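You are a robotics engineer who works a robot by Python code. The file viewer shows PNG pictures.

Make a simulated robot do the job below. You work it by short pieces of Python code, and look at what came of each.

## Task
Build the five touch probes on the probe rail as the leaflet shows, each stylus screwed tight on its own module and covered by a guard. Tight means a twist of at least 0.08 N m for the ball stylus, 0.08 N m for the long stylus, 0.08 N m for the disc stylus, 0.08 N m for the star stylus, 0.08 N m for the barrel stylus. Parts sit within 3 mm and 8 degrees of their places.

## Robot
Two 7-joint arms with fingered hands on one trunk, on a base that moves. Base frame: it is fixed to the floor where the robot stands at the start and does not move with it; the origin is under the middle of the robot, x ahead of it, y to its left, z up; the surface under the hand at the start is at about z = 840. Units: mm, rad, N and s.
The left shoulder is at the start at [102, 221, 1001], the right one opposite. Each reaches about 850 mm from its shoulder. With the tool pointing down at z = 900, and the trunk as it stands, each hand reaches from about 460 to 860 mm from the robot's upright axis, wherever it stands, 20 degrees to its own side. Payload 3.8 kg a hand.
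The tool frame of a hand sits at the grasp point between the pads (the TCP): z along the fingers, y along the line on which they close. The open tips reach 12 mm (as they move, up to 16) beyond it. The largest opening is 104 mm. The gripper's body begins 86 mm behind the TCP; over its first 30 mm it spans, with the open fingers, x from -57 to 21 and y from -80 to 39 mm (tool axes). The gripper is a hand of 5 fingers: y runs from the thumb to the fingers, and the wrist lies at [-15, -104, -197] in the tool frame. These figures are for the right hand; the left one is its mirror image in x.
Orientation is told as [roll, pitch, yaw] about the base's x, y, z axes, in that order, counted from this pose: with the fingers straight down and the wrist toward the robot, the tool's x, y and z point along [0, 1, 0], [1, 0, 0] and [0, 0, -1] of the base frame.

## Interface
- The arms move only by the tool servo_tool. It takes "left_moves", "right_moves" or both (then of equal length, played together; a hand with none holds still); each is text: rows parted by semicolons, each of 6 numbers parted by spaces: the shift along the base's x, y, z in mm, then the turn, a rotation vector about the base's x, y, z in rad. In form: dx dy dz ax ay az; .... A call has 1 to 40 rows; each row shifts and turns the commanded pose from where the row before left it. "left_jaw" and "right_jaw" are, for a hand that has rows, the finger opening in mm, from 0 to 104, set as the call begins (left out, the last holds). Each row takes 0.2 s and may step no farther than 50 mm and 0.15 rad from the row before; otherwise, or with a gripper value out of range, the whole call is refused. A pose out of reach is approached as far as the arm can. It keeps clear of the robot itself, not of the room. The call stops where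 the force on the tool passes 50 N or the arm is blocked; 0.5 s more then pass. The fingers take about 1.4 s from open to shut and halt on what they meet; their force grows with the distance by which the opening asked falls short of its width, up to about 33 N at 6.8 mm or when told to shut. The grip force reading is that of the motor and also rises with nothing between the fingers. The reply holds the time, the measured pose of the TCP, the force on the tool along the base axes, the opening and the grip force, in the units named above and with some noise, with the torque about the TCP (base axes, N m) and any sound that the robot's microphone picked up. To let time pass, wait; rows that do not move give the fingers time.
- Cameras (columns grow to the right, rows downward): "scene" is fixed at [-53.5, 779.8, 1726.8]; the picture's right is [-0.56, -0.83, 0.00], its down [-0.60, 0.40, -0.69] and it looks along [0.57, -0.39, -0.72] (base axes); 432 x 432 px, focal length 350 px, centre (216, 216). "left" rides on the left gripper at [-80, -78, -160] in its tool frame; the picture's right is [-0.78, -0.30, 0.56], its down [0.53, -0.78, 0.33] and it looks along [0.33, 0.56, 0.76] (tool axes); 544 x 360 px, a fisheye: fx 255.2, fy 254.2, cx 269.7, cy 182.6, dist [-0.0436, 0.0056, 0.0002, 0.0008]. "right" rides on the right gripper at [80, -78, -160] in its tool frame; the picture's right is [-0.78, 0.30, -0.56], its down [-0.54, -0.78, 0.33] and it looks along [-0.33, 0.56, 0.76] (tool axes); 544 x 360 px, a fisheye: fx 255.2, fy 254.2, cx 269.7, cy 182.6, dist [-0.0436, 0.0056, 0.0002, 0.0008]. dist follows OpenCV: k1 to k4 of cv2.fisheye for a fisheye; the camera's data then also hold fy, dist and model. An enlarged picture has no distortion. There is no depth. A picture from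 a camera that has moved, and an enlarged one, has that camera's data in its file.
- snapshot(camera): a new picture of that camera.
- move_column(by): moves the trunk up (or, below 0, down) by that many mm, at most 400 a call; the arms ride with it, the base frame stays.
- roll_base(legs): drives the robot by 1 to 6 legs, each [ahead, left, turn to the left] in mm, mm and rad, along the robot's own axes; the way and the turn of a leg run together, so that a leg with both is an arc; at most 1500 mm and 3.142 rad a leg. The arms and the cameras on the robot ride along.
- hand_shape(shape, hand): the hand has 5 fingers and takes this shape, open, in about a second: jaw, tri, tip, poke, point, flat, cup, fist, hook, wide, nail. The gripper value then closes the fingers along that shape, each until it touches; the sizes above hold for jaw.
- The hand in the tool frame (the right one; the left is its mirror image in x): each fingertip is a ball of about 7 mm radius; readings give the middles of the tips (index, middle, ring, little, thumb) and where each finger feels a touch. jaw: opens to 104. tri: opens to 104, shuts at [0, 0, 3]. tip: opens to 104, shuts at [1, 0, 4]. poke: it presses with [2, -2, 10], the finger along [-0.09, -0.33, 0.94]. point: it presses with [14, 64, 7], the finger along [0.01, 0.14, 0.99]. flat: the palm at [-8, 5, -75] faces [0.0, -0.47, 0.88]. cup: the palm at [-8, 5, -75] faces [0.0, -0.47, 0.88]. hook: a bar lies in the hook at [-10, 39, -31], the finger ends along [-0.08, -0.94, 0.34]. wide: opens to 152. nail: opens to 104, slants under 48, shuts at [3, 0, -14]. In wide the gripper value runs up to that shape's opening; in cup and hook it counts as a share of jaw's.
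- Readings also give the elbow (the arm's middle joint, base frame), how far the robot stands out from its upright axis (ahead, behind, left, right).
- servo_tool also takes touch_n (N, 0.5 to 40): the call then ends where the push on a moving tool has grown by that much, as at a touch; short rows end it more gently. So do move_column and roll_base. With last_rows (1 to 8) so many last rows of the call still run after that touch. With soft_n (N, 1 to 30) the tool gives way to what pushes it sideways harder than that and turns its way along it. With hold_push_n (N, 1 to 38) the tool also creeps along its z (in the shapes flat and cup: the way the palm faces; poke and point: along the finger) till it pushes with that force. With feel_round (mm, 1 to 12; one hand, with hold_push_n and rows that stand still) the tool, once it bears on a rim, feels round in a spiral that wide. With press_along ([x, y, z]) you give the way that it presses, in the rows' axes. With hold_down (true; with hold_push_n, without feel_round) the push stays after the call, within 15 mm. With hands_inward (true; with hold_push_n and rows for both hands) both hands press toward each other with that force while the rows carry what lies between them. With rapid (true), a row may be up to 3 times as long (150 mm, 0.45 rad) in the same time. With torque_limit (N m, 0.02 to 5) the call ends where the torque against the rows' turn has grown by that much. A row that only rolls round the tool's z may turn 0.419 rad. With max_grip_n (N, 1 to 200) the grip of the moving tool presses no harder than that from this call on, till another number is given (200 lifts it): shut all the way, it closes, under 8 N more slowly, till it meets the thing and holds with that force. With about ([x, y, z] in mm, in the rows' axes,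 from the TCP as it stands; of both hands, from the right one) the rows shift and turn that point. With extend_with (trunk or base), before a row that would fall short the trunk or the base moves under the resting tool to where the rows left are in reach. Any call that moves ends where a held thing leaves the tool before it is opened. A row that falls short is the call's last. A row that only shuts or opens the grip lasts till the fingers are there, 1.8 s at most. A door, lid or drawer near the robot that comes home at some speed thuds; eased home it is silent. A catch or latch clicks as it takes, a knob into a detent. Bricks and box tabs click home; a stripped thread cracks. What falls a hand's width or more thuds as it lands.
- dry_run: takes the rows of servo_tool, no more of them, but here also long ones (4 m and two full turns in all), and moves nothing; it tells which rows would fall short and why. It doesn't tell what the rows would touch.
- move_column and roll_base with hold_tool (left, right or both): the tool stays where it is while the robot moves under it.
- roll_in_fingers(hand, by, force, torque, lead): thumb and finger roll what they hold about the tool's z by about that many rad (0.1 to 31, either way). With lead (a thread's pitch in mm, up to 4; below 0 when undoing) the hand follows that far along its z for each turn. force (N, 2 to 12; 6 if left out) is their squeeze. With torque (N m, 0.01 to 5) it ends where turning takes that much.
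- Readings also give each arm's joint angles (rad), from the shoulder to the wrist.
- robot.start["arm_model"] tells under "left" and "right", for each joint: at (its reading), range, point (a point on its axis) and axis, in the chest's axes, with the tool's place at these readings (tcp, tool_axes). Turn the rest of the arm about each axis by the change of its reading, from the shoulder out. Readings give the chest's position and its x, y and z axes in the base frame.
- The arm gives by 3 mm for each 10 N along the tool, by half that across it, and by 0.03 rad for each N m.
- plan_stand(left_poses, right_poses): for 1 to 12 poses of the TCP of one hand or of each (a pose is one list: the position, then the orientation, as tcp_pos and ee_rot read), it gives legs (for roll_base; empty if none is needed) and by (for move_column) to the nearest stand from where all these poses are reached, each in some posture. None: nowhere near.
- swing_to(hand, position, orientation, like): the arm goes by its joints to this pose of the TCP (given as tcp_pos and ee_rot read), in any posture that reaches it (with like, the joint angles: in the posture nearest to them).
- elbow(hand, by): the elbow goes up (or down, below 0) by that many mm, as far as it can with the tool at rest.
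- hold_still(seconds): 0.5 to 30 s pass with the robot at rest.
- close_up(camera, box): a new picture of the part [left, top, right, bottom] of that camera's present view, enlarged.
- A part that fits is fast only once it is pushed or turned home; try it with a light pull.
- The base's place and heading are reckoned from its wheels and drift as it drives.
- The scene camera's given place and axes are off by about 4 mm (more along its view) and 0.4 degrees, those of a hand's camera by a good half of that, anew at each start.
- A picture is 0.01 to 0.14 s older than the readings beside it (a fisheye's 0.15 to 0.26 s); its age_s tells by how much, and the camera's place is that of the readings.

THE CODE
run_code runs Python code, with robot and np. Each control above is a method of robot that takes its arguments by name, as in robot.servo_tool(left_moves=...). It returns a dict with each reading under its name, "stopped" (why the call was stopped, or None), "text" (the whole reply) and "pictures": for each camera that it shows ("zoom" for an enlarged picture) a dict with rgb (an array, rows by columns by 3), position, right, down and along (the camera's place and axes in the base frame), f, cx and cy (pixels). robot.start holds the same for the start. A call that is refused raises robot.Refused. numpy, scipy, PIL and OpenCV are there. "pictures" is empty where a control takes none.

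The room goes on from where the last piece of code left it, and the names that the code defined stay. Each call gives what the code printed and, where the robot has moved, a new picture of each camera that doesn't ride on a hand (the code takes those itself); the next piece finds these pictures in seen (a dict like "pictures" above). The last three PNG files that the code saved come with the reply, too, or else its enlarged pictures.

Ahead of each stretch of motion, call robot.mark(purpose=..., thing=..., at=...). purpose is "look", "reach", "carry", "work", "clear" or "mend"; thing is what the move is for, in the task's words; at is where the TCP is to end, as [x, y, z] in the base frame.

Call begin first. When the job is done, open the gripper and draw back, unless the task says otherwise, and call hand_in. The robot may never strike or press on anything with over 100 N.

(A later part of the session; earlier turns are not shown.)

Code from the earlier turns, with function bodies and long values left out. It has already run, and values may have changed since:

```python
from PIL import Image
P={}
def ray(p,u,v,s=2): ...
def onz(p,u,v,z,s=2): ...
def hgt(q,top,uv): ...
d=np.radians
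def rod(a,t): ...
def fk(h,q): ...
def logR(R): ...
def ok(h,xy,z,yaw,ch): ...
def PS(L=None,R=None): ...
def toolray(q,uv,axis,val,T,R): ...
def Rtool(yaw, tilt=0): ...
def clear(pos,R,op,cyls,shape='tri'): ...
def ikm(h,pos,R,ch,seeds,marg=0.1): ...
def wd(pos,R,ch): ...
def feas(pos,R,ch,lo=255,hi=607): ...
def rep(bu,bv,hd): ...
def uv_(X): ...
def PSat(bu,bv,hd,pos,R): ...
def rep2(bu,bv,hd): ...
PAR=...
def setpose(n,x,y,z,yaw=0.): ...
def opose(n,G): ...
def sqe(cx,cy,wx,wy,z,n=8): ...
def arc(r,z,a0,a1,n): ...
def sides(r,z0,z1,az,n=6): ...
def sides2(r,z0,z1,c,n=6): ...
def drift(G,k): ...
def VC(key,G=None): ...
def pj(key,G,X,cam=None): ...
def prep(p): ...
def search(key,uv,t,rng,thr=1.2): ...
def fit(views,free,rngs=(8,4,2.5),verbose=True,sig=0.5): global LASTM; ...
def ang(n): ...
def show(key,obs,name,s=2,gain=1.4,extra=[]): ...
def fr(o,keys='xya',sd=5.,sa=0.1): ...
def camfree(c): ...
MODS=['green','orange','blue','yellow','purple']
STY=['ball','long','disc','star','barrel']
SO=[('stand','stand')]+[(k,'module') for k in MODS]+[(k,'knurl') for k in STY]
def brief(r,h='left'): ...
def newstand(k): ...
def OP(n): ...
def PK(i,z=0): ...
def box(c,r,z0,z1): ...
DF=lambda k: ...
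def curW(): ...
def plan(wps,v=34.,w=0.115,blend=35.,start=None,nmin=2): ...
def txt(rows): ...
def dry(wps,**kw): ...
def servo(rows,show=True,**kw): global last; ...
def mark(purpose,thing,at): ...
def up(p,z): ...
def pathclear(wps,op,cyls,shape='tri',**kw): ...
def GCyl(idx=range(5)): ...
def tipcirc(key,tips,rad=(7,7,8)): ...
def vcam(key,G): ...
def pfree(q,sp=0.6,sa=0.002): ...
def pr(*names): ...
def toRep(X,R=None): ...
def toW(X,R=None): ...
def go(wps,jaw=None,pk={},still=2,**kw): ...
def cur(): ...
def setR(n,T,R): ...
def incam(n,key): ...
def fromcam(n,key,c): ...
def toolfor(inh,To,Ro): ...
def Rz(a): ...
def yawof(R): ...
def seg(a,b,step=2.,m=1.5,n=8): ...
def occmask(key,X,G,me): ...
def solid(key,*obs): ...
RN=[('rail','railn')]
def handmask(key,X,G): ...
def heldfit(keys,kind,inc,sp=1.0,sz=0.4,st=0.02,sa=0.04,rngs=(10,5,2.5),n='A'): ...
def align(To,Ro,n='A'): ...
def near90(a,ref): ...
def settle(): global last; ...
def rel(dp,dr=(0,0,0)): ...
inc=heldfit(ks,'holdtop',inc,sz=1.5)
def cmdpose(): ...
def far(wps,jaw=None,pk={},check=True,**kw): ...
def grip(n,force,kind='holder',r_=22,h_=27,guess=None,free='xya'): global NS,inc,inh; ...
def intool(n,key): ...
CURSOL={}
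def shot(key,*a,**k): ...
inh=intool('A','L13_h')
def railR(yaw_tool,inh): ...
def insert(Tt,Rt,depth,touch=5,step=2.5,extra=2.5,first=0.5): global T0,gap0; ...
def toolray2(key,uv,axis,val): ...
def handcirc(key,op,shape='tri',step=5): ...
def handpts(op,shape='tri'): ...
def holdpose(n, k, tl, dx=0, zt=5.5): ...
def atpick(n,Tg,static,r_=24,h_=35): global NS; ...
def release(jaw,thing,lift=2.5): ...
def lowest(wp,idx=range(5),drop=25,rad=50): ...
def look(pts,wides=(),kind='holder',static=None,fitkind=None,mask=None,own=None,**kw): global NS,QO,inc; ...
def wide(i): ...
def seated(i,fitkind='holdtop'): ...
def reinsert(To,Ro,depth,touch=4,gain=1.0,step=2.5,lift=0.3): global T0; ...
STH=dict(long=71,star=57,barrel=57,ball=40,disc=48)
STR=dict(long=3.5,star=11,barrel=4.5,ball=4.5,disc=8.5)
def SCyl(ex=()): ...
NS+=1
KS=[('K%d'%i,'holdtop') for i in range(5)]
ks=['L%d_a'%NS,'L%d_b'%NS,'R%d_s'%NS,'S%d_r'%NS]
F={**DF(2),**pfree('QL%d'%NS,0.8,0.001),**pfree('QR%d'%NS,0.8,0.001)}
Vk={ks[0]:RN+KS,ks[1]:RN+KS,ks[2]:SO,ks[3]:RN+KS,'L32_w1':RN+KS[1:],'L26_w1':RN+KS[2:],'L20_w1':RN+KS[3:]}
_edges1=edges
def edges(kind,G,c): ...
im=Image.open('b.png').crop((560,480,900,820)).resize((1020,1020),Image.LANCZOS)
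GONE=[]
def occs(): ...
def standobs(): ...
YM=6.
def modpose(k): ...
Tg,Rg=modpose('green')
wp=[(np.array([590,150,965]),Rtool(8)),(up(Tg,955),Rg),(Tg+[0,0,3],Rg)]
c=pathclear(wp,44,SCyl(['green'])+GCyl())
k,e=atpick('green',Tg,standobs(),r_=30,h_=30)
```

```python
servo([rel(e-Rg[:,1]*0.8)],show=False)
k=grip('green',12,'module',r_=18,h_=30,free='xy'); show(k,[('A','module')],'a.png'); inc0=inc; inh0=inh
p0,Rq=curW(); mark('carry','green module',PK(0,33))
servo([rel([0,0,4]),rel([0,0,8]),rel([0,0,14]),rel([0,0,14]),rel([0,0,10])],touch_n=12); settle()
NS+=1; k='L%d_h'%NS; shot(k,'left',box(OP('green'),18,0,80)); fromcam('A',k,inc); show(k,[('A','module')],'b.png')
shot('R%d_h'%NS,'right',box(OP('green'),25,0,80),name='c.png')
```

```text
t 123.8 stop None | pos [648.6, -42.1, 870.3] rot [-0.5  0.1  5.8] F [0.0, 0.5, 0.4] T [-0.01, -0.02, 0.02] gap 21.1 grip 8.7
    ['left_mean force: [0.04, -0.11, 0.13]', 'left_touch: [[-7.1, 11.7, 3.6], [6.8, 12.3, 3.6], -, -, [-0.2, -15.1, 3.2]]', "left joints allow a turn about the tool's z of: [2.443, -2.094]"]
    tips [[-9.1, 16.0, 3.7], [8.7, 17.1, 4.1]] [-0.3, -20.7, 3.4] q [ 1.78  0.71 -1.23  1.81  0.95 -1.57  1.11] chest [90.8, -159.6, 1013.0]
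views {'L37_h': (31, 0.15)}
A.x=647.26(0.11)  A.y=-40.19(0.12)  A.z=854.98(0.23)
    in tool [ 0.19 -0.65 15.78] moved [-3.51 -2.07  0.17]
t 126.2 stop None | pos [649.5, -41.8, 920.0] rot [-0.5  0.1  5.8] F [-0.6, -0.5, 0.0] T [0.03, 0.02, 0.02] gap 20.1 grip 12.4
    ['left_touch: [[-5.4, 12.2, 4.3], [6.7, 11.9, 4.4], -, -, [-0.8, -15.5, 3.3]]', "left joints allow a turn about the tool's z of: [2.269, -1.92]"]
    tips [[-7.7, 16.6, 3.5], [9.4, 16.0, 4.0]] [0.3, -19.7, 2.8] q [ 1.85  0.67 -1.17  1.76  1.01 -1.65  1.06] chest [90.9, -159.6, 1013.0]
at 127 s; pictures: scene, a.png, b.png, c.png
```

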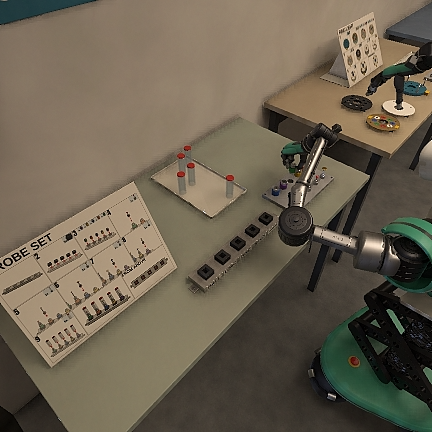

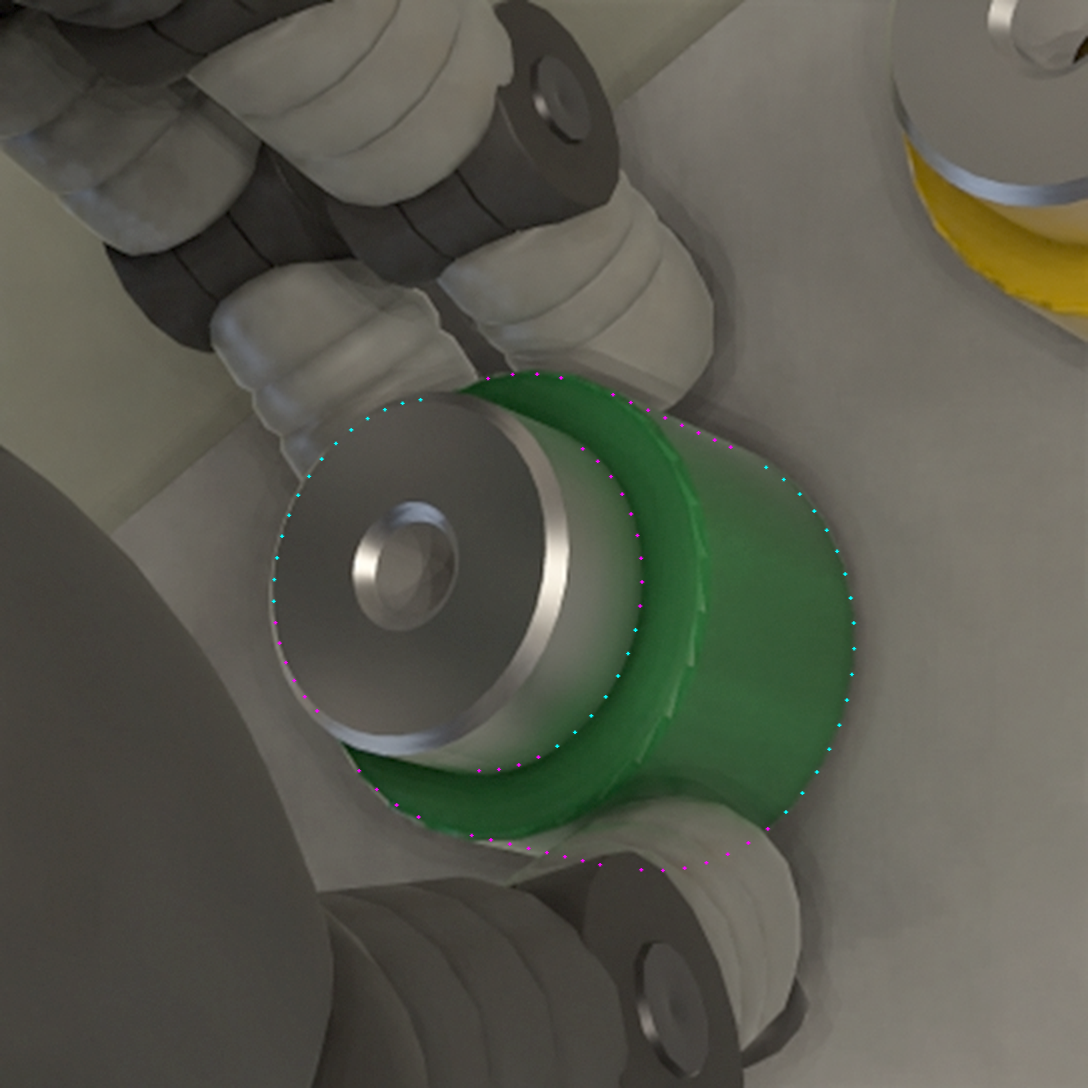

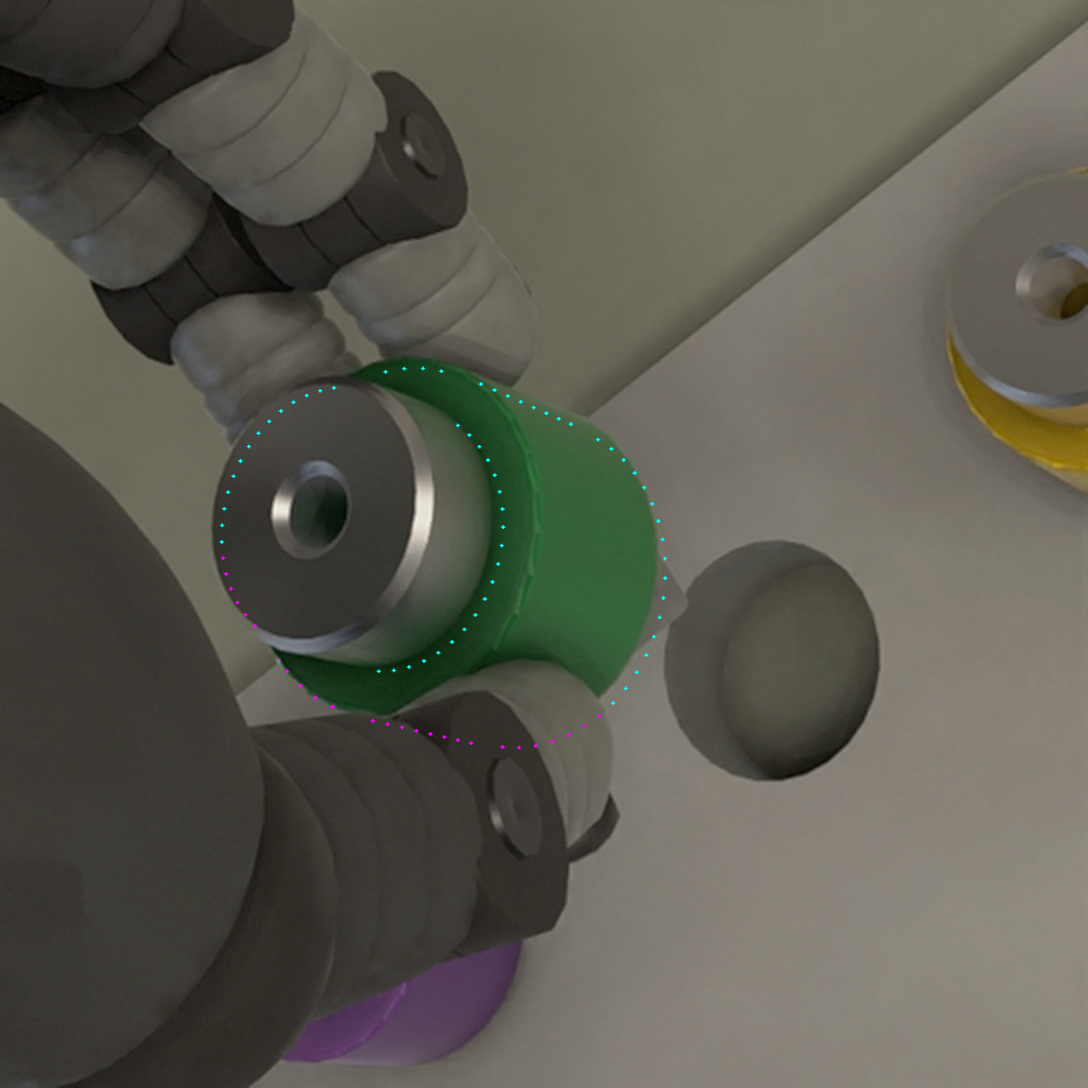

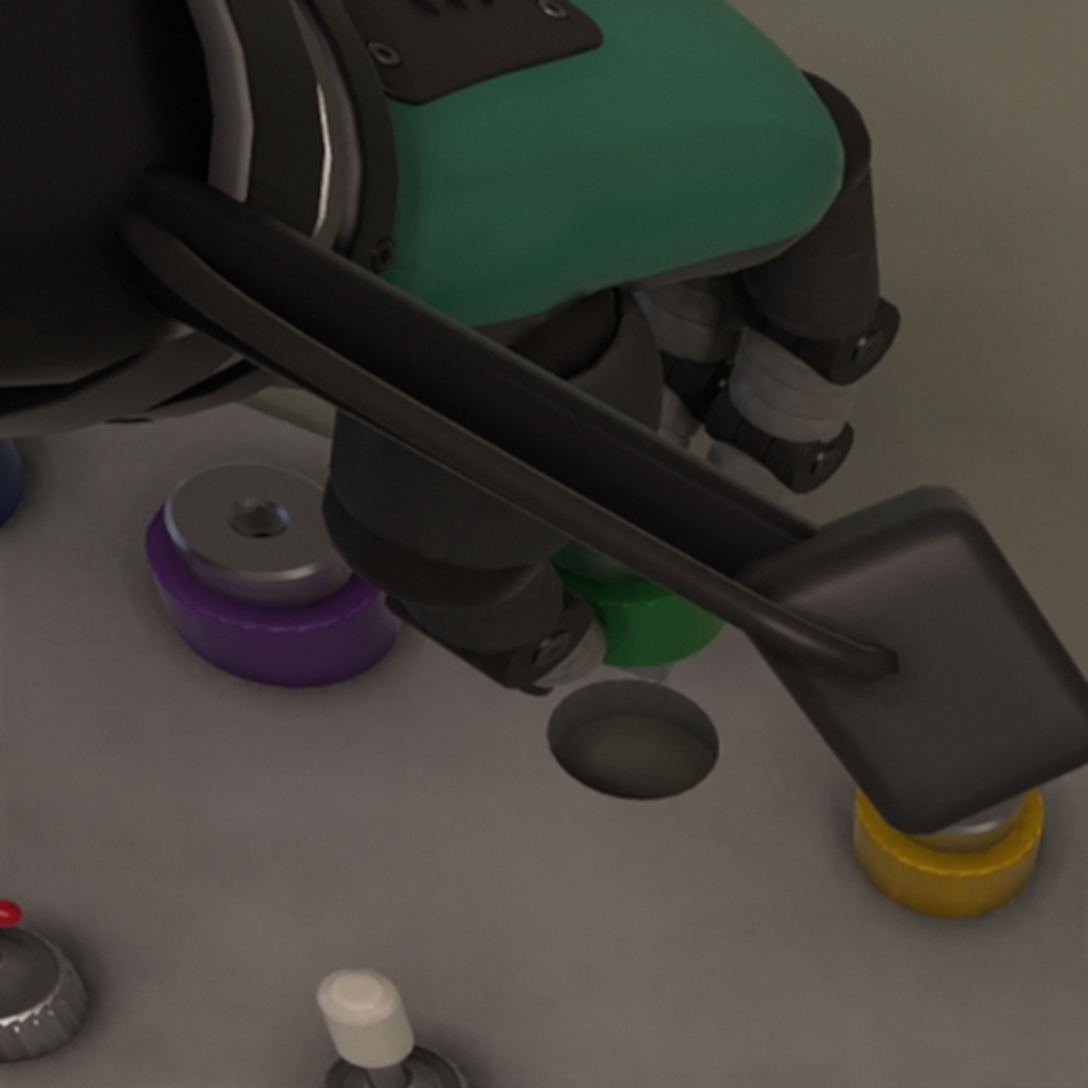

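```python
_edges2=edges
PAR.update(top_r=9.7,bore_r=3.45,peg=15.9,peg_h=12.)
def edges(kind,G,c):
    az=np.arctan2(c[1],c[0])
    if kind in('mod2','modtop'):
        E=[arc(G['nose_r']-0.3,G['nose_h'],az+1.75,az+2*np.pi-1.75,28),arc(G['nose_r'],G['col_h'],az-1.3,az+1.3,24),arc(G['bore_r'],G['nose_h'],0,6.1,20),arc(G['top_r'],G['nose_h'],az-1.2,az+1.2,16),
           arc(G['col_r']-0.2,G['col_h'],az+1.6,az+2.1,6),arc(G['col_r']-0.2,G['col_h'],az-1.6,az-2.1,6)]
        E+=[arc(G['col_r']-0.2,G['col_b'],az-1.4,az+1.4,30)]+sides2(G['col_r'],1,G['col_h']-1,c,12)
        return np.vstack(E)
    return _edges2(kind,G,c)
PAR['col_b']=0.
GONE.append('green'); CUROCC=occs()
for k_ in ['L37_h','L38_h']: P[k_]['occ'].pop('green',None)
T,R=opose('A',PAR)
NS+=1; k='L%d_h'%NS; shot(k,'left',box(T,15,-10,30),pad=2,minhalf=20)
F={k_:(None,0.5) for k_ in ['top_r','bore_r','nose_r','col_r','col_h','nose_h']}; F.update(pfree('QL36',2,0.001)); F.update(fr('yellow','xy')); F.update(fr('green','xy'))
_=fit({'L36_h':[('yellow','mod2'),('green','mod2'),('stand','stand')],'L5_s':[('yellow','mod2'),('green','mod2')],'R35_s':[('yellow','mod2'),('green','mod2')],'L1_stand':[('yellow','mod2'),('green','mod2')]},F,rngs=(3,2))
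inc=heldfit([k,'L38_h'],'mod2',inc0,st=0.04,sa=1e-4,rngs=(12,6,3,2))
show(k,[('A','mod2')],'a.png'); print(P[k]['f'])
show(k,[],'b.png',gain=1.2)
```

```text
views {'L36_h': (205, 0.32), 'L5_s': (246, 0.2), 'R35_s': (208, 0.2), 'L1_stand': (250, 0.36)}
top_r=9.69(0.04)  bore_r=3.61(0.04)  nose_r=10.43(0.03)  col_r=14.17(0.02)  col_h=20.37(0.08)  nose_h=29.63(0.05)  QL36.x=1.75(0.09)  QL36.y=1.55(0.09)  QL36.z=1.11(0.19)  QL36.a=0.018(0.05)  QL36.tx=-0.013(0.05)  QL36.ty=0.002(0.05)  yellow.x=662.64(0.04)  yellow.y=-86.63(0.04)  green.x=650.80(0.04)  green.y=-38.11(0.04)
views {'L39_h': (66, 0.35), 'L38_h': (84, 0.31)}
A.x=649.87(0.09)  A.y=-40.06(0.08)  A.z=903.52(0.17)  A.tx=-1.372(0.10)  A.ty=-0.925(0.11)  A.a=13.804(0.01)
    slip [ 1.29  0.24 -0.02]
1870.1
at 127 s; pictures: a.png, b.png
```

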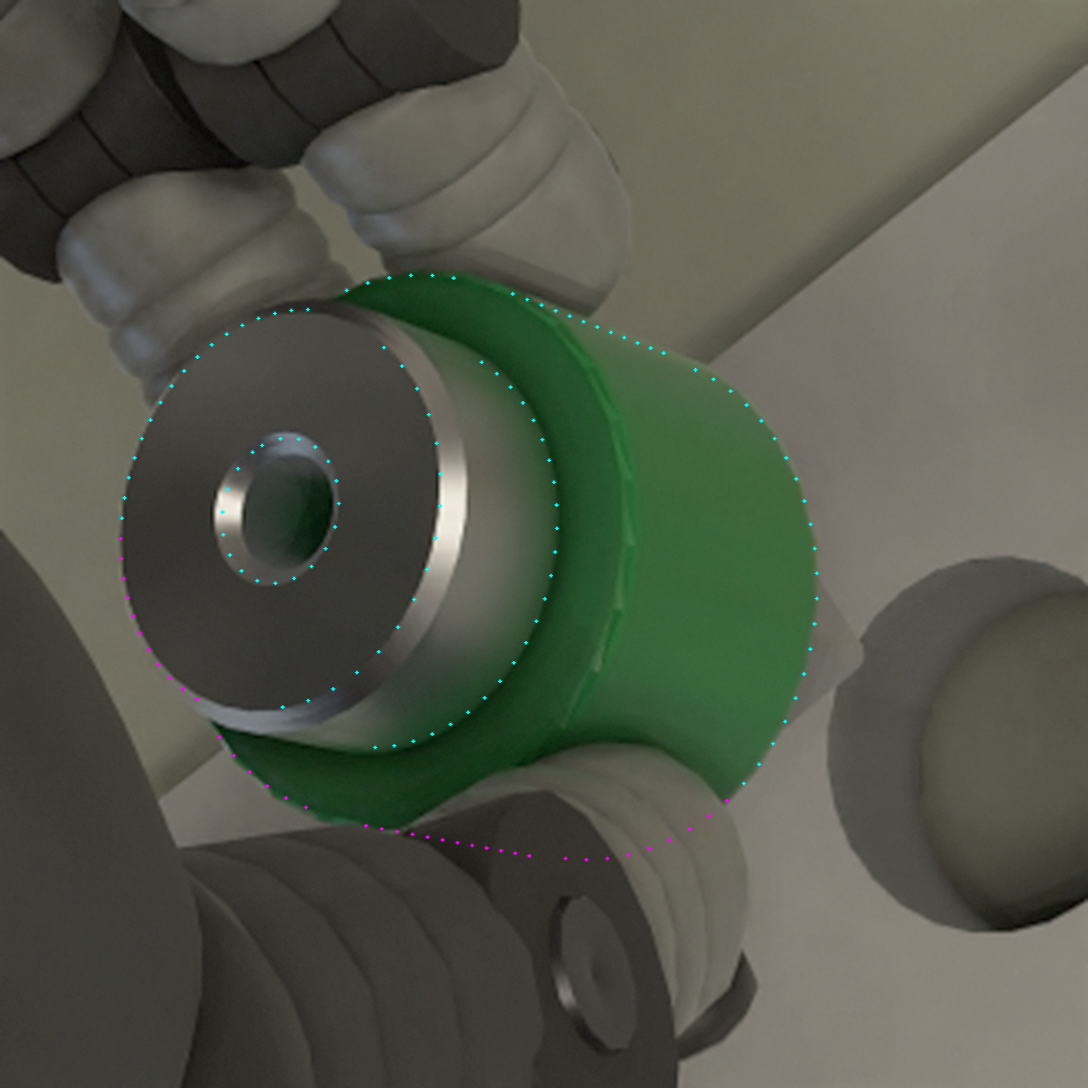

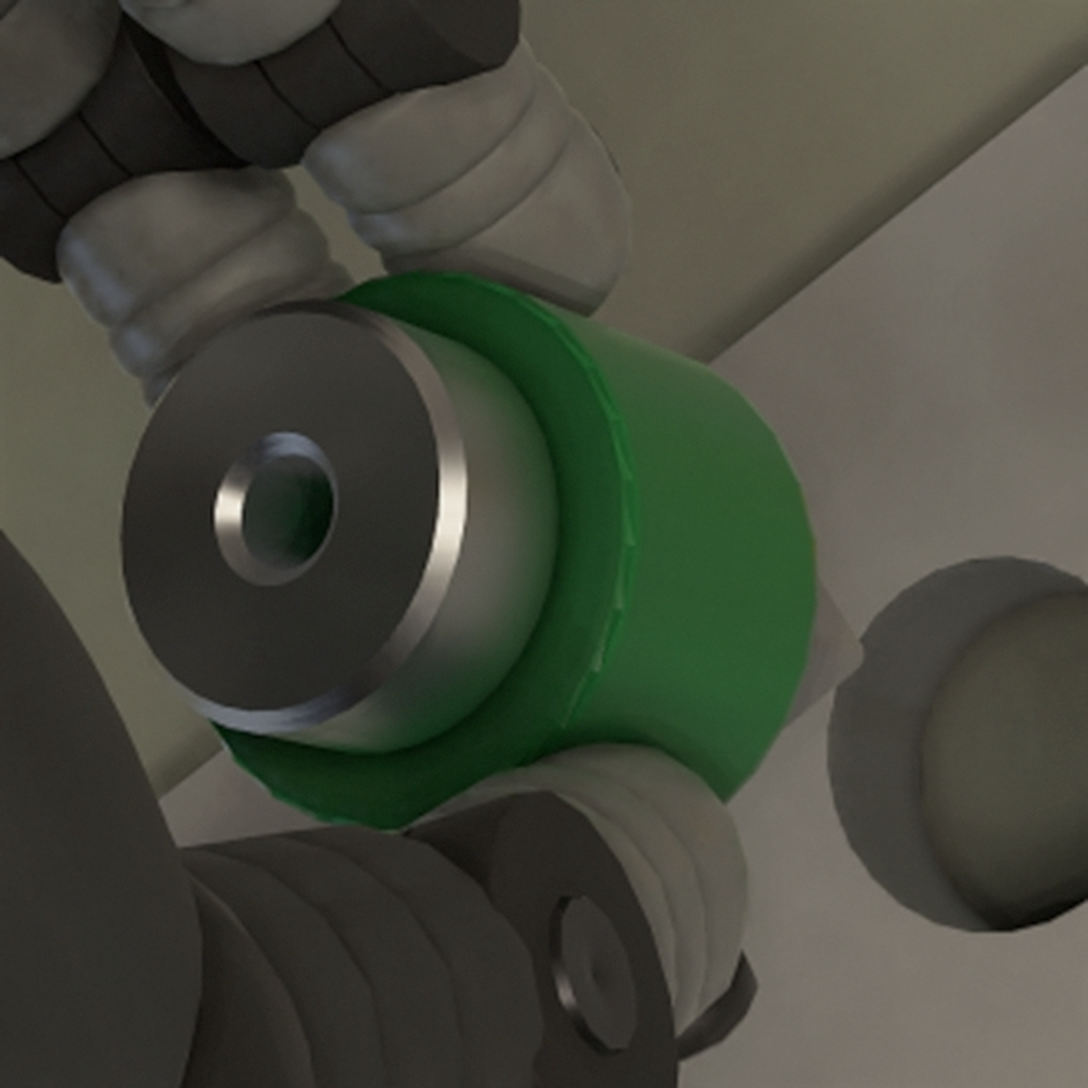

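```python
def objpt(key,uv,z,n='A'):
    q=VC(key); T,R=opose(n,PAR); o=(q['position']-T)@R; dd=ray(q,*uv)@R; return o+dd*(z-o[2])/dd[2]
for z in (-10,-11,-12,-13,-14):
    c=objpt(k,(868,658),z); a=objpt(k,(818,578),z); b=objpt(k,(785,728),z)
    print(z,'r %.2f ang %.1f'%(np.hypot(c[0],c[1]),np.degrees(np.arctan2(c[1],c[0]))),c.round(2),a.round(2),b.round(2))
for uv in [(621,415),(630,478),(635,545),(620,610),(597,670),(565,727)]:
    c=objpt(k,uv,PAR['col_h']-0.3); print('r %.2f ang %.1f'%(np.hypot(c[0],c[1]),np.degrees(np.arctan2(c[1],c[0]))))
q=VC('L19_h'); print('hole depth',hgt(q,onz(q,323,489,867.77+27+0.0),(397,540)))
```

```text
-10 r 11.90 ang -133.3 [ -8.16  -8.66 -10.  ] [ -2.53  -8.43 -10.  ] [ -8.43  -2.25 -10.  ]
-11 r 11.34 ang -133.0 [ -7.74  -8.3  -11.  ] [ -2.08  -8.07 -11.  ] [ -8.01  -1.85 -11.  ]
-12 r 10.79 ang -132.7 [ -7.31  -7.93 -12.  ] [ -1.62  -7.7  -12.  ] [ -7.58  -1.45 -12.  ]
-13 r 10.23 ang -132.3 [ -6.89  -7.56 -13.  ] [ -1.17  -7.33 -13.  ] [ -7.16  -1.05 -13.  ]
-14 r 9.67 ang -131.9 [ -6.46  -7.2  -14.  ] [ -0.71  -6.96 -14.  ] [ -6.73  -0.65 -14.  ]
r 14.91 ang -100.7
r 14.66 ang -113.4
r 14.90 ang -126.5
r 14.69 ang -139.0
r 14.65 ang -151.3
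r 14.75 ang -163.8
hole depth (np.float64(880.6), np.float64(2.9))
at 127 s; pictures: none, as the robot has not moved
```

```python
_edges3=edges
PAR.update(peg=15.25,peg_h=12.)
def edges(kind,G,c):
    if kind=='peg':
        w=G['peg']/2; sx,sy=np.sign(c[0]),np.sign(c[1]); z=-G['peg_h']
        E=np.vstack([seg((sx*(w-0.6),sy*w,z),(sx*(w-7),sy*w,z),n=16),seg((sx*w,sy*(w-0.6),z),(sx*w,sy*(w-7),z),n=16)])
        s=(0-c[2])/(E[:,2]-c[2]); Y=c+(E[:,:3]-c)*s[:,None]
        return E[np.hypot(Y[:,0],Y[:,1])>G['col_r']+0.35]
    return _edges3(kind,G,c)
def pegyaw(key):
    a0=PAR['A.a']; T0_=OP('A').copy()
    fit({key:[('A','peg')]},{'A.a':(a0,0.1),'A.x':(PAR['A.x'],0.12),'A.y':(PAR['A.y'],0.12)},rngs=(12,6,3),verbose=False)
    print('    peg: turn %.2f deg, shift'%np.degrees(PAR['A.a']-a0),(OP('A')-T0_).round(2),[len(m[5]) for m in LASTM]); PAR['A.x'],PAR['A.y']=T0_[:2]
pegyaw(k); inc=inc0=incam('A',k); inh=intool('A',k)
def KT(i,z=0): return OP('K%d'%i)+[0,0,27+z]
def KR(i,yaw_tool,inh):
    best=min(range(4),key=lambda k:np.linalg.norm(logR(toolfor(inh,PK(0),Rz(PAR['K%d.a'%i]+k*np.pi/2))[1]@Rtool(yaw_tool).T)))
    return Rz(PAR['K%d.a'%i]+best*np.pi/2)
Ro=KR(0,YM,inh); Tt,Rt=toolfor(inh,KT(0,12+6),Ro); print(Tt,yawof(Rt))
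p0,Rq=curW()
wp=[(np.array([630,20,960]),Rq),(up(Tt,955)+[8,-25,0],Rt),(Tt,Rt)]
c=pathclear(wp,24,SCyl(GONE)+GCyl()); print(c); assert c.min()>=12
far(wp,pk=dict(v=38))
def lookmod(i):
    global inc,NS
    T=KT(i); NS+=1; ks=['L%d_h'%NS,'L%d_w0'%NS,'L%d_w1'%NS]
    shot(ks[0],'left',box(T,18,0,45),pad=2); w_=wide(i); shot(ks[1],'left',w_[0]); shot(ks[2],'left',w_[1])
    heldfit(ks[:1],'mod2',inc0,sp=0.7,sz=0.3,st=0.02,sa=1e-4,rngs=(10,5,3,2)); pegyaw(ks[0]); inc=incam('A',ks[0])
    for k_ in ks: solid(k_,('A','module'))
    F=pfree('QL%d'%NS,1.0,0.001); st_=RN+KS
    F.update({'K%d.x'%i:(None,0.15),'K%d.y'%i:(None,0.15)})
    fit({k_:st_ for k_ in ks},F,rngs=(20,14,8,4,2),verbose=False); pr('QL%d'%NS); fromcam('A',ks[0],inc)
    show(ks[0],st_+[('A','mod2'),('A','peg')],'a.png'); return ks
def alignmod(i):
    # the peg's end goes to the mouth of the hole
    return align(KT(i,PAR['peg_h']),Ro)
ks=lookmod(0); Tt,Rt=alignmod(0)
```

```text
peg: turn 1.98 deg, shift [-0.01 -0.09  0.  ] [22]
[463.56066919 468.91042616 914.33215294] [1.2 0.9 4. ]
[ 73.  62.  34.  38.  66.  74.  48.  86.  98. 108.  46.  72.  39.  59.
  96. 242. 245. 312. 324.]
t 130.5 stop None | pos [464.6, 469.0, 914.1] rot [1.4 0.9 4. ] F [-1.2, -0.3, -0.2] T [0.02, 0.05, -0.02] gap 19.8 grip 12.0
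    ['left_touch: [[-6.6, 11.8, 3.4], [7.0, 12.0, 4.0], -, -, [0.2, -15.3, 3.1]]', "left joints allow a turn about the tool's z of: [1.222, -1.571]"]
    tips [[-8.8, 16.1, 4.3], [9.4, 16.0, 4.0]] [0.5, -20.4, 3.1] q [ 1.74  1.88 -1.14  1.56  1.74 -1.23 -0.24] chest [90.8, -159.4, 1012.8]
    17 rows; err [-2.38 -0.69 -0.04] [0.46 0.16 0.26]
views {'L40_h': (79, 0.26)}
A.x=461.52(0.11)  A.y=468.96(0.09)  A.z=898.59(0.19)  A.tx=0.603(0.12)  A.ty=0.465(0.15)  A.a=14.024(0.01)
    slip [ 0.01 -0.02  0.09]
    peg: turn -3.07 deg, shift [-0.09  0.07  0.  ] [23]
QL40 [ 2.52  0.83 -0.28] [ 0.08 -0.02 -0.06]
    to go [-0.15 -0.13 -5.78] [-0.57 -0.42  2.73]
at 131 s; pictures: scene, a.png
```

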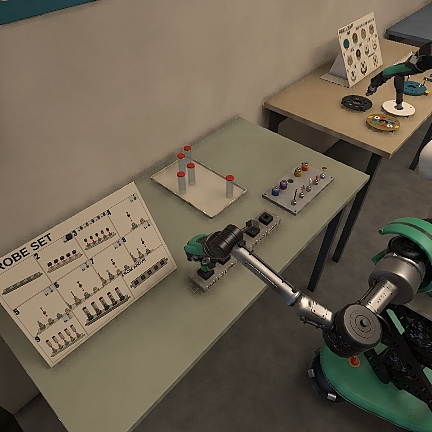

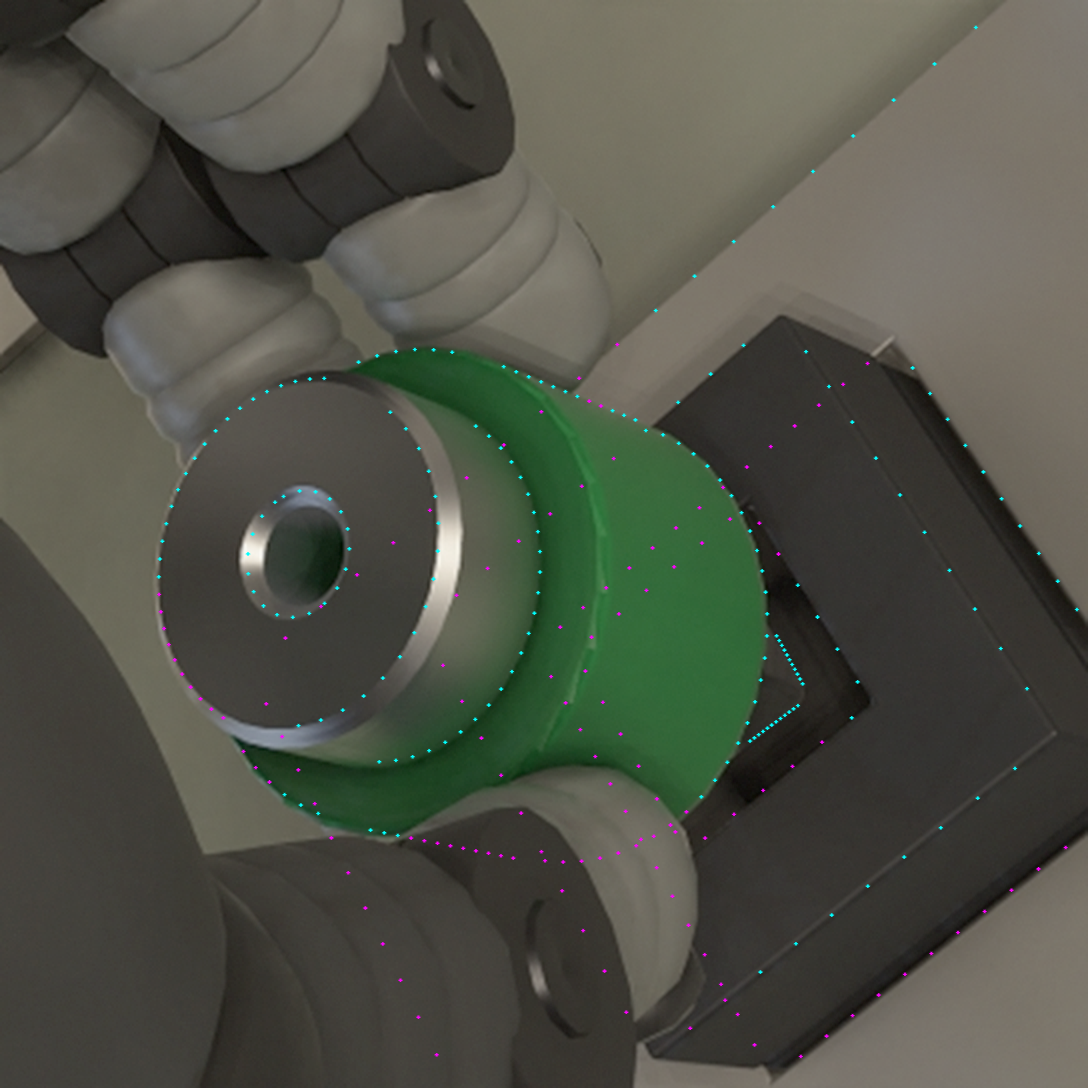

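```python
def crop(key,obs,X,name,half=170,gain=1.8):
    show(key,obs,name,gain=gain); u,v=(pj(key,PAR,np.atleast_2d(X))[0]*2).astype(int)
    Image.open(name).crop((u-half,v-half,u+half,v+half)).resize((1020,1020),Image.LANCZOS).save(name)
def pegcorner():
    T,R=opose('A',PAR); c=(vcam(ks[0],PAR)[0]-T)@R; return T+R@[np.sign(c[0])*7.6,np.sign(c[1])*7.6,-12]
crop(ks[0],[],pegcorner(),'a.png')
for uv in [(604,534),(603,590),(590,650),(572,702),(543,750)]:
    c=objpt(ks[0],uv,PAR['col_h']-0.3); a=np.degrees(np.arctan2(c[1],c[0])); print('r %.2f ang %.1f'%(np.hypot(c[0],c[1]),a),round((a+360/56)%(360/28)-360/56,1))
```

```text
r 14.61 ang -114.0 1.7
r 14.58 ang -126.6 2.0
r 14.53 ang -140.0 1.4
r 14.73 ang -152.0 2.3
r 14.81 ang -164.3 2.9
at 131 s; pictures: a.png
```

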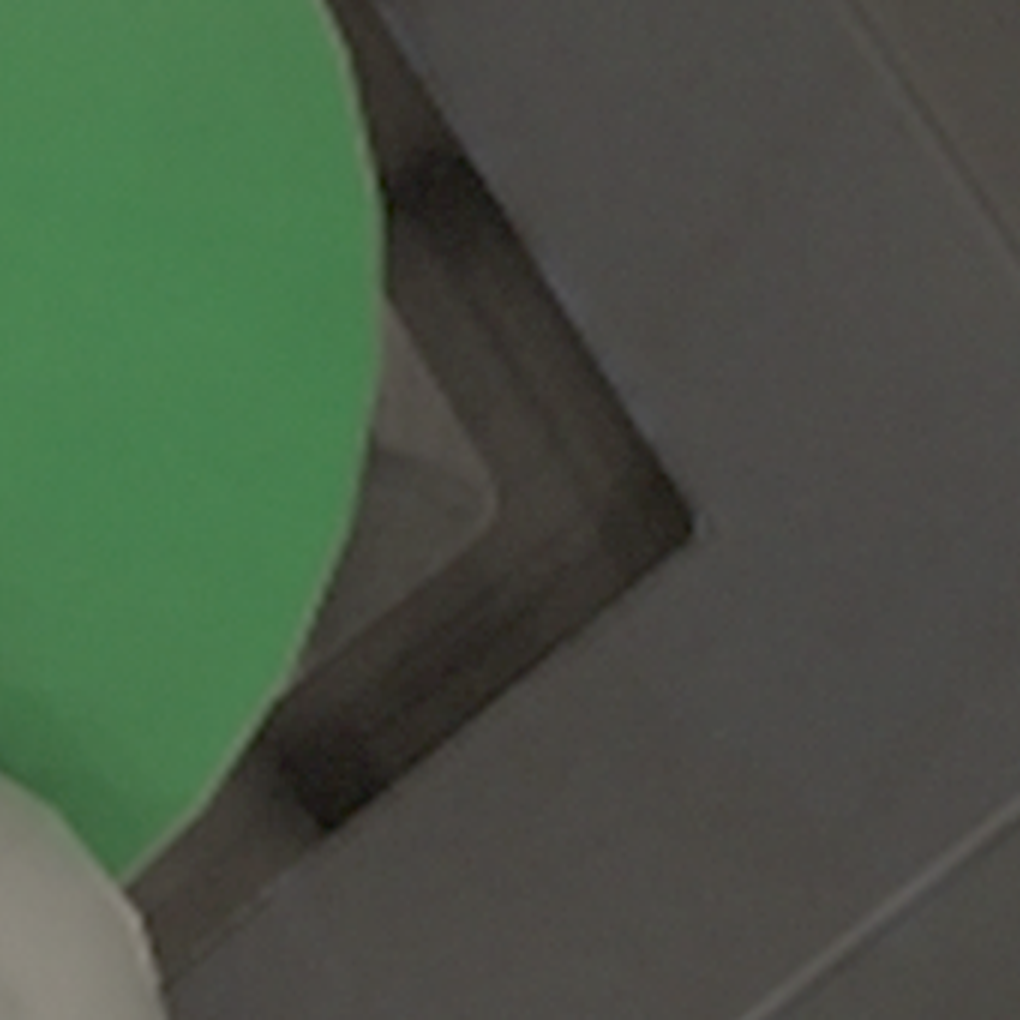

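```python
PAR['A.a']+=d(0.9); Tt,Rt=alignmod(0)
mark('work','green module',KT(0,16))
s=insert(Tt,Rt,12,first=0.5,touch=6)
if s>=8: servo(np.zeros((4,6)),hold_push_n=12,press_along=[0,0,-1])
else: settle()
inc0=inc
ks=lookmod(0); print('seat',(OP('A')-KT(0)).round(2))
```

```text
to go [-0.15 -0.13 -5.78] [-0.57 -0.41  1.83]
t 133.2 stop None | pos [466.4, 467.8, 897.3] rot [0.6 0.5 5.4] F [-1.0, 0.3, 2.0] T [0.01, -0.02, 0.0] gap 19.4 grip 12.0
    ['left_touch: [[-7.0, 11.0, 3.8], [6.8, 12.0, 3.0], -, -, [0.1, -14.5, 3.2]]', "left joints allow a turn about the tool's z of: [1.396, -1.745]"]
    tips [[-8.8, 16.1, 4.3], [7.3, 16.3, 4.2]] [0.1, -19.9, 3.2] q [ 1.73  1.9  -1.19  1.58  1.75 -1.16 -0.22] chest [91.5, -158.7, 1011.7]
    in by 12.9 of 12.0
t 134.2 stop None | pos [465.6, 466.4, 894.3] rot [0.7 0.  5.6] F [0.6, 1.3, 10.8] T [-0.01, 0.02, 0.02] gap 19.9 grip 11.9
    ['left_mean force: [-0.46, 0.56, 8.28]', 'left_touch: [[-7.3, 10.7, 3.6], [6.3, 12.2, 3.4], -, -, [0.2, -14.2, 3.2]]', "left joints allow a turn about the tool's z of: [1.396, -1.745]"]
    tips [[-8.8, 16.1, 4.3], [7.3, 16.3, 4.2]] [0.1, -19.9, 3.2] q [ 1.73  1.9  -1.2   1.58  1.75 -1.14 -0.22] chest [89.9, -158.4, 1013.5]
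views {'L41_h': (58, 0.26)}
A.x=464.49(0.17)  A.y=468.37(0.18)  A.z=879.17(0.24)  A.tx=-0.879(0.23)  A.ty=-0.256(0.23)  A.a=12.469(0.01)
    slip [0.07 0.1  0.18]
Traceback (most recent call last):
  File "code84", line 7, in <module>
    ks=lookmod(0); print('seat',(OP('A')-KT(0)).round(2))
  File "code82", line 28, in lookmod
    heldfit(ks[:1],'mod2',inc0,sp=0.7,sz=0.3,st=0.02,sa=1e-4,rngs=(10,5,3,2)); pegyaw(ks[0]); inc=incam('A',ks[0])
                                                                               ~~~~~~^^^^^^^
  File "code82", line 12, in pegyaw
    fit({key:[('A','peg')]},{'A.a':(a0,0.1),'A.x':(PAR['A.x'],0.12),'A.y':(PAR['A.y'],0.12)},rngs=(12,6,3),verbose=False)
    ~~~^^^^^^^^^^^^^^^^^^^^^^^^^^^^^^^^^^^^^^^^^^^^^^^^^^^^^^^^^^^^^^^^^^^^^^^^^^^^^^^^^^^^^^^^^^^^^^^^^^^^^^^^^^^^^^^^^^
ValueError: need at least one array to concatenate
at 134 s; pictures: scene, 746_zoom.png, 749_zoom.png, 752_zoom.png
```

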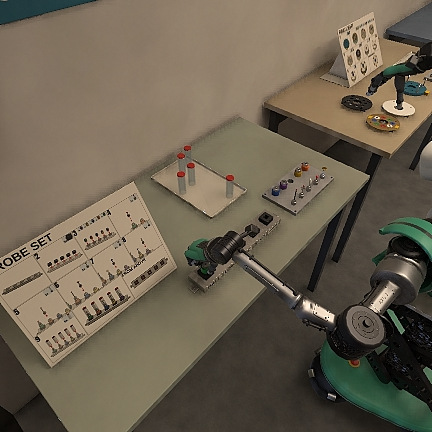

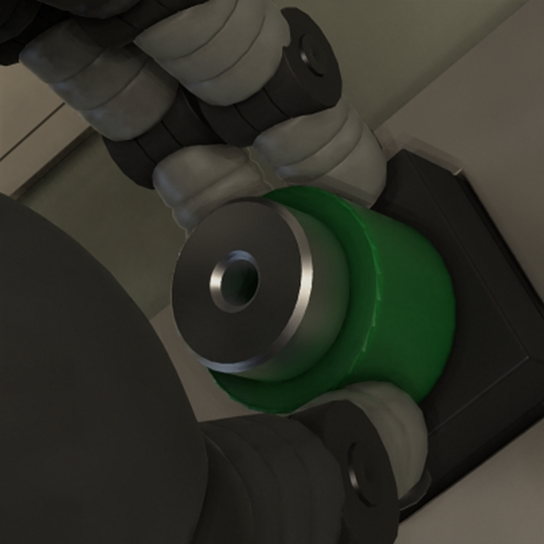

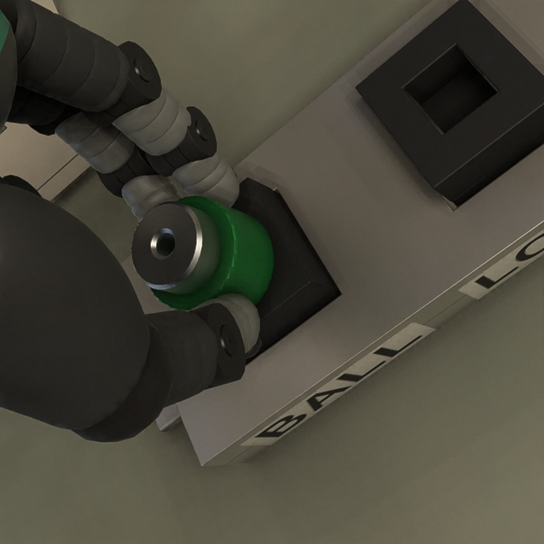

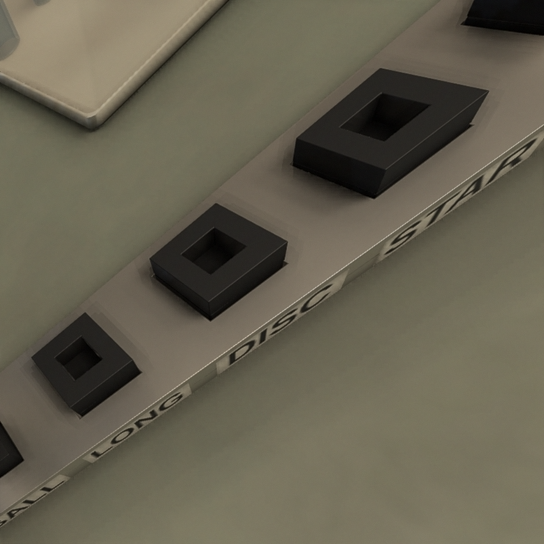

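```python
def lookmod(i,peg=True):
    global inc,NS
    T=KT(i); NS+=1; ks=['L%d_h'%NS,'L%d_w0'%NS,'L%d_w1'%NS]
    shot(ks[0],'left',box(T,18,0,45),pad=2); w_=wide(i); shot(ks[1],'left',w_[0]); shot(ks[2],'left',w_[1])
    heldfit(ks[:1],'mod2',inc0,sp=0.7,sz=0.3,st=0.02,sa=1e-4,rngs=(10,5,3,2))
    if peg: pegyaw(ks[0])
    inc=incam('A',ks[0])
    for k_ in ks: solid(k_,('A','module'))
    F=pfree('QL%d'%NS,1.0,0.001); st_=RN+KS
    F.update({'K%d.x'%i:(None,0.15 if peg else 0.4),'K%d.y'%i:(None,0.15 if peg else 0.4)})
    fit({k_:st_ for k_ in ks},F,rngs=(20,14,8,4,2),verbose=False); pr('QL%d'%NS); fromcam('A',ks[0],inc)
    show(ks[0],st_+[('A','mod2')]+([('A','peg')] if peg else []),'a.png'); return ks
ks=lookmod(0,False); print('seat',(OP('A')-KT(0)).round(2),np.degrees([PAR['A.tx'],PAR['A.ty']]).round(1))
```

```text
views {'L42_h': (59, 0.26)}
A.x=464.48(0.17)  A.y=468.37(0.18)  A.z=879.15(0.24)  A.tx=-0.888(0.23)  A.ty=-0.200(0.22)  A.a=12.469(0.01)
    slip [0.06 0.1  0.16]
QL42 [1.3  0.73 0.21] [ 0.06  0.07 -0.04]
seat [ 1.08 -0.19 -1.18] [-0.8 -0.2]
at 134 s; pictures: a.png
```

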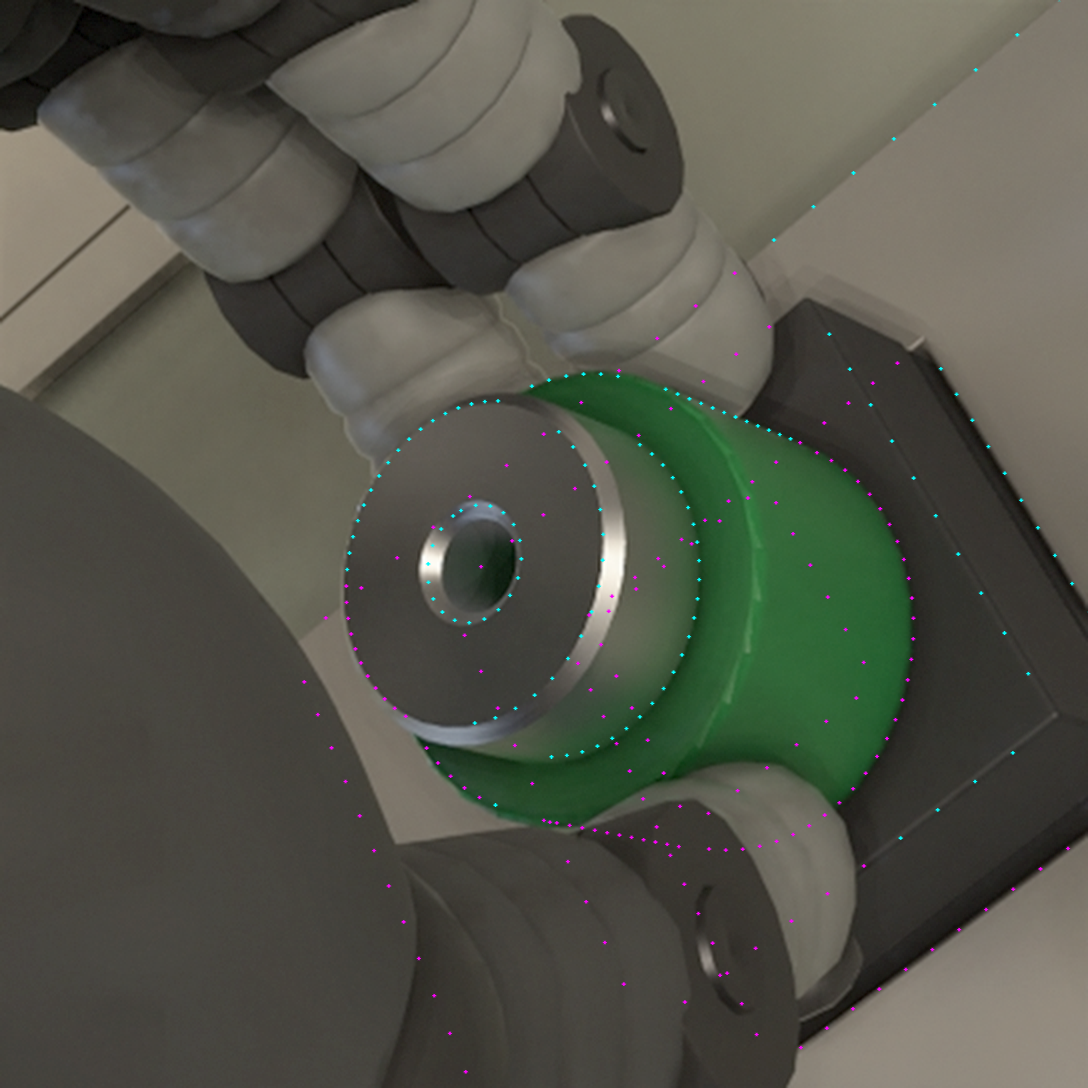

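```python
FFS=np.array([-2.3,-0.9,-0.6]); PLACED={}
def placedcyl():
    o=[(OP('K%d'%i),25,OP('K%d'%i)[2]+27) for i in range(5)][:0]
    for i,(r_,top) in PLACED.items(): o.append((OP('K%d'%i),r_,top))
    return o
def pickmod(name,i_from):
    global inc0,inh0,inh,inc
    Tg,Rg=modpose(name); p0,Rq=curW()
    wp=[(up(p0,950),Rq),(0.45*up(p0,962)+0.55*up(Tg,962)+[15,0,0],Rg),(up(Tg+FFS,950),Rg),(Tg+FFS+[0,0,1],Rg)]
    if np.linalg.norm((p0-Tg)[:2])<250: wp.pop(1)
    c=pathclear(wp,44,SCyl(GONE+[name])+GCyl()); print('room',c.min()); assert c.min()>=9
    mark('reach',name+' module',Tg); far(wp,pk=dict(v=40))
    k,e=atpick(name,Tg,standobs(),r_=30,h_=30); e=e-Rg[:,1]*0.3
    assert np.linalg.norm(e)<6
    if np.abs(e).max()>1.2: servo([rel(e)],show=False)
    k=grip(name,14,'mod2',r_=18,h_=30,free='xy'); show(k,[('A','mod2')],'c.png'); inc0=inc; inh0=inh
    GONE.append(name); CUROCC.clear(); CUROCC.update(occs())
def carrymod(name,i):
    global Ro,Tt,Rt,ks
    Ro=KR(i,YM,inh); Tt,Rt=toolfor(inh,KT(i,12+6),Ro); p0,Rq=curW()
    wp=[(up(p0,945),Rq),(0.6*up(p0,962)+0.4*up(Tt,962)+[20,0,0],Rq),(up(Tt,950),Rt),(Tt,Rt)]
    if np.linalg.norm((p0-Tt)[:2])<250: wp.pop(1)
    c=pathclear(wp,24,SCyl(GONE)+GCyl()+placedcyl()); print('room',c.min()); assert c.min()>=9
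    mark('carry',name+' module',KT(i,16)); far(wp,pk=dict(v=40,blend=25))
    ks=lookmod(i); Tt,Rt=alignmod(i); crop(ks[0],[('A','peg')],pegcorner(),'b.png')
def placed_mod(name,i):
    PLACED[i]=(14.5,KT(i,29.6)[2]); setpose('M%d'%i,*KT(i,-0.6),PAR['rail.a']); CURSOL['M%d'%i]='module'
placed_mod('green',0)
release(44,'green module',lift=3)
pickmod('orange',0); carrymod('orange',1)
```

```text
t 135.1 stop None | pos [464.7, 467.1, 892.0] rot [0.6 0.4 5.4] F [0.3, -0.8, -0.6] T [0.02, -0.01, -0.02] gap 25.1 grip 0.1
    ["left joints allow a turn about the tool's z of: [1.396, -1.745]"]
    tips [[-9.2, 19.9, 3.6], [8.6, 19.9, 4.2]] [0.5, -24.4, 3.0] q [ 1.72  1.9  -1.2   1.58  1.76 -1.15 -0.22] chest [90.7, -159.4, 1012.2]
room 12.0
t 140.1 stop None | pos [669.6, -137.3, 873.8] rot [ 0.2 -0.2  5.7] F [0.5, -0.3, 0.0] T [0.0, -0.02, -0.01] gap 42.5 grip 0.2
    ["left joints allow a turn about the tool's z of: [2.094, -1.571]"]
    tips [[-9.6, 29.2, 3.9], [8.1, 29.0, 3.8]] [0.5, -30.8, 3.6] q [ 1.81  0.39 -1.25  1.57  0.86 -1.62  1.16] chest [91.6, -159.1, 1011.8]
    21 rows; err [-2.27  0.67 -0.65] [ 0.2  -0.18 -0.21]
views {'L43_h': (84, 0.31)}
QL43.x=1.56(0.10)  QL43.y=1.22(0.10)  QL43.z=0.81(0.20)  QL43.a=0.009(0.05)  QL43.tx=0.006(0.06)  QL43.ty=-0.001(0.05)
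    to go [ 3.02 -0.98 -0.55]
t 142.3 stop None | pos [672.6, -138.6, 871.7] rot [ 0.2 -0.2  5.7] F [-0.5, -0.6, -0.7] T [0.01, -0.02, 0.02] gap 20.5 grip 9.4
    ['left_mean force: [0.12, 0.05, 0.19]', 'left_touch: [[-7.2, 12.3, 3.3], [7.1, 13.0, 3.8], -, -, [-0.9, -14.2, 3.6]]', "left joints allow a turn about the tool's z of: [2.094, -1.571]"]
    tips [[-8.3, 17.0, 4.1], [9.2, 16.9, 4.7]] [-0.7, -19.9, 3.0] q [ 1.81  0.38 -1.26  1.56  0.86 -1.61  1.15] chest [91.7, -159.1, 1011.7]
views {'L44_h': (22, 0.42)}
A.x=670.89(0.18)  A.y=-137.29(0.24)  A.z=854.05(0.51)
    in tool [-0.53 -0.54 15.79] moved [-3.7  -2.25 -0.77]
room 11.0
t 146.6 stop None | pos [488.7, 397.2, 914.0] rot [-0.2 -0.1  6. ] F [-0.4, 0.2, -0.2] T [0.0, -0.01, -0.03] gap 20.0 grip 14.0
    ['left_touch: [[-6.6, 11.7, 3.1], [7.4, 13.4, 4.0], -, -, [0.0, -14.1, 3.4]]', "left joints allow a turn about the tool's z of: [1.571, -1.396]"]
    tips [[-7.7, 17.0, 4.0], [9.2, 16.9, 4.7]] [0.8, -18.7, 2.8] q [ 1.69  1.89 -1.09  1.78  1.68 -1.18  0.03] chest [92.8, -158.5, 1011.3]
    19 rows; err [ 3.51 -1.22 -1.71] [-0.41 -0.02  0.33]
views {'L45_h': (47, 0.35)}
A.x=487.77(0.12)  A.y=397.08(0.11)  A.z=896.96(0.25)  A.tx=0.586(0.17)  A.ty=-2.160(0.16)  A.a=14.141(0.01)
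    slip [1.83 1.28 0.13]
    peg: turn -1.26 deg, shift [-0.04 -0.04  0.  ] [14]
QL45 [0.53 1.56 0.68] [0.12 0.01 0.01]
    to go [-5.82 -1.46 -5.09] [-0.62  2.15  0.82]
at 147 s; pictures: scene, c.png, a.png, b.png
```

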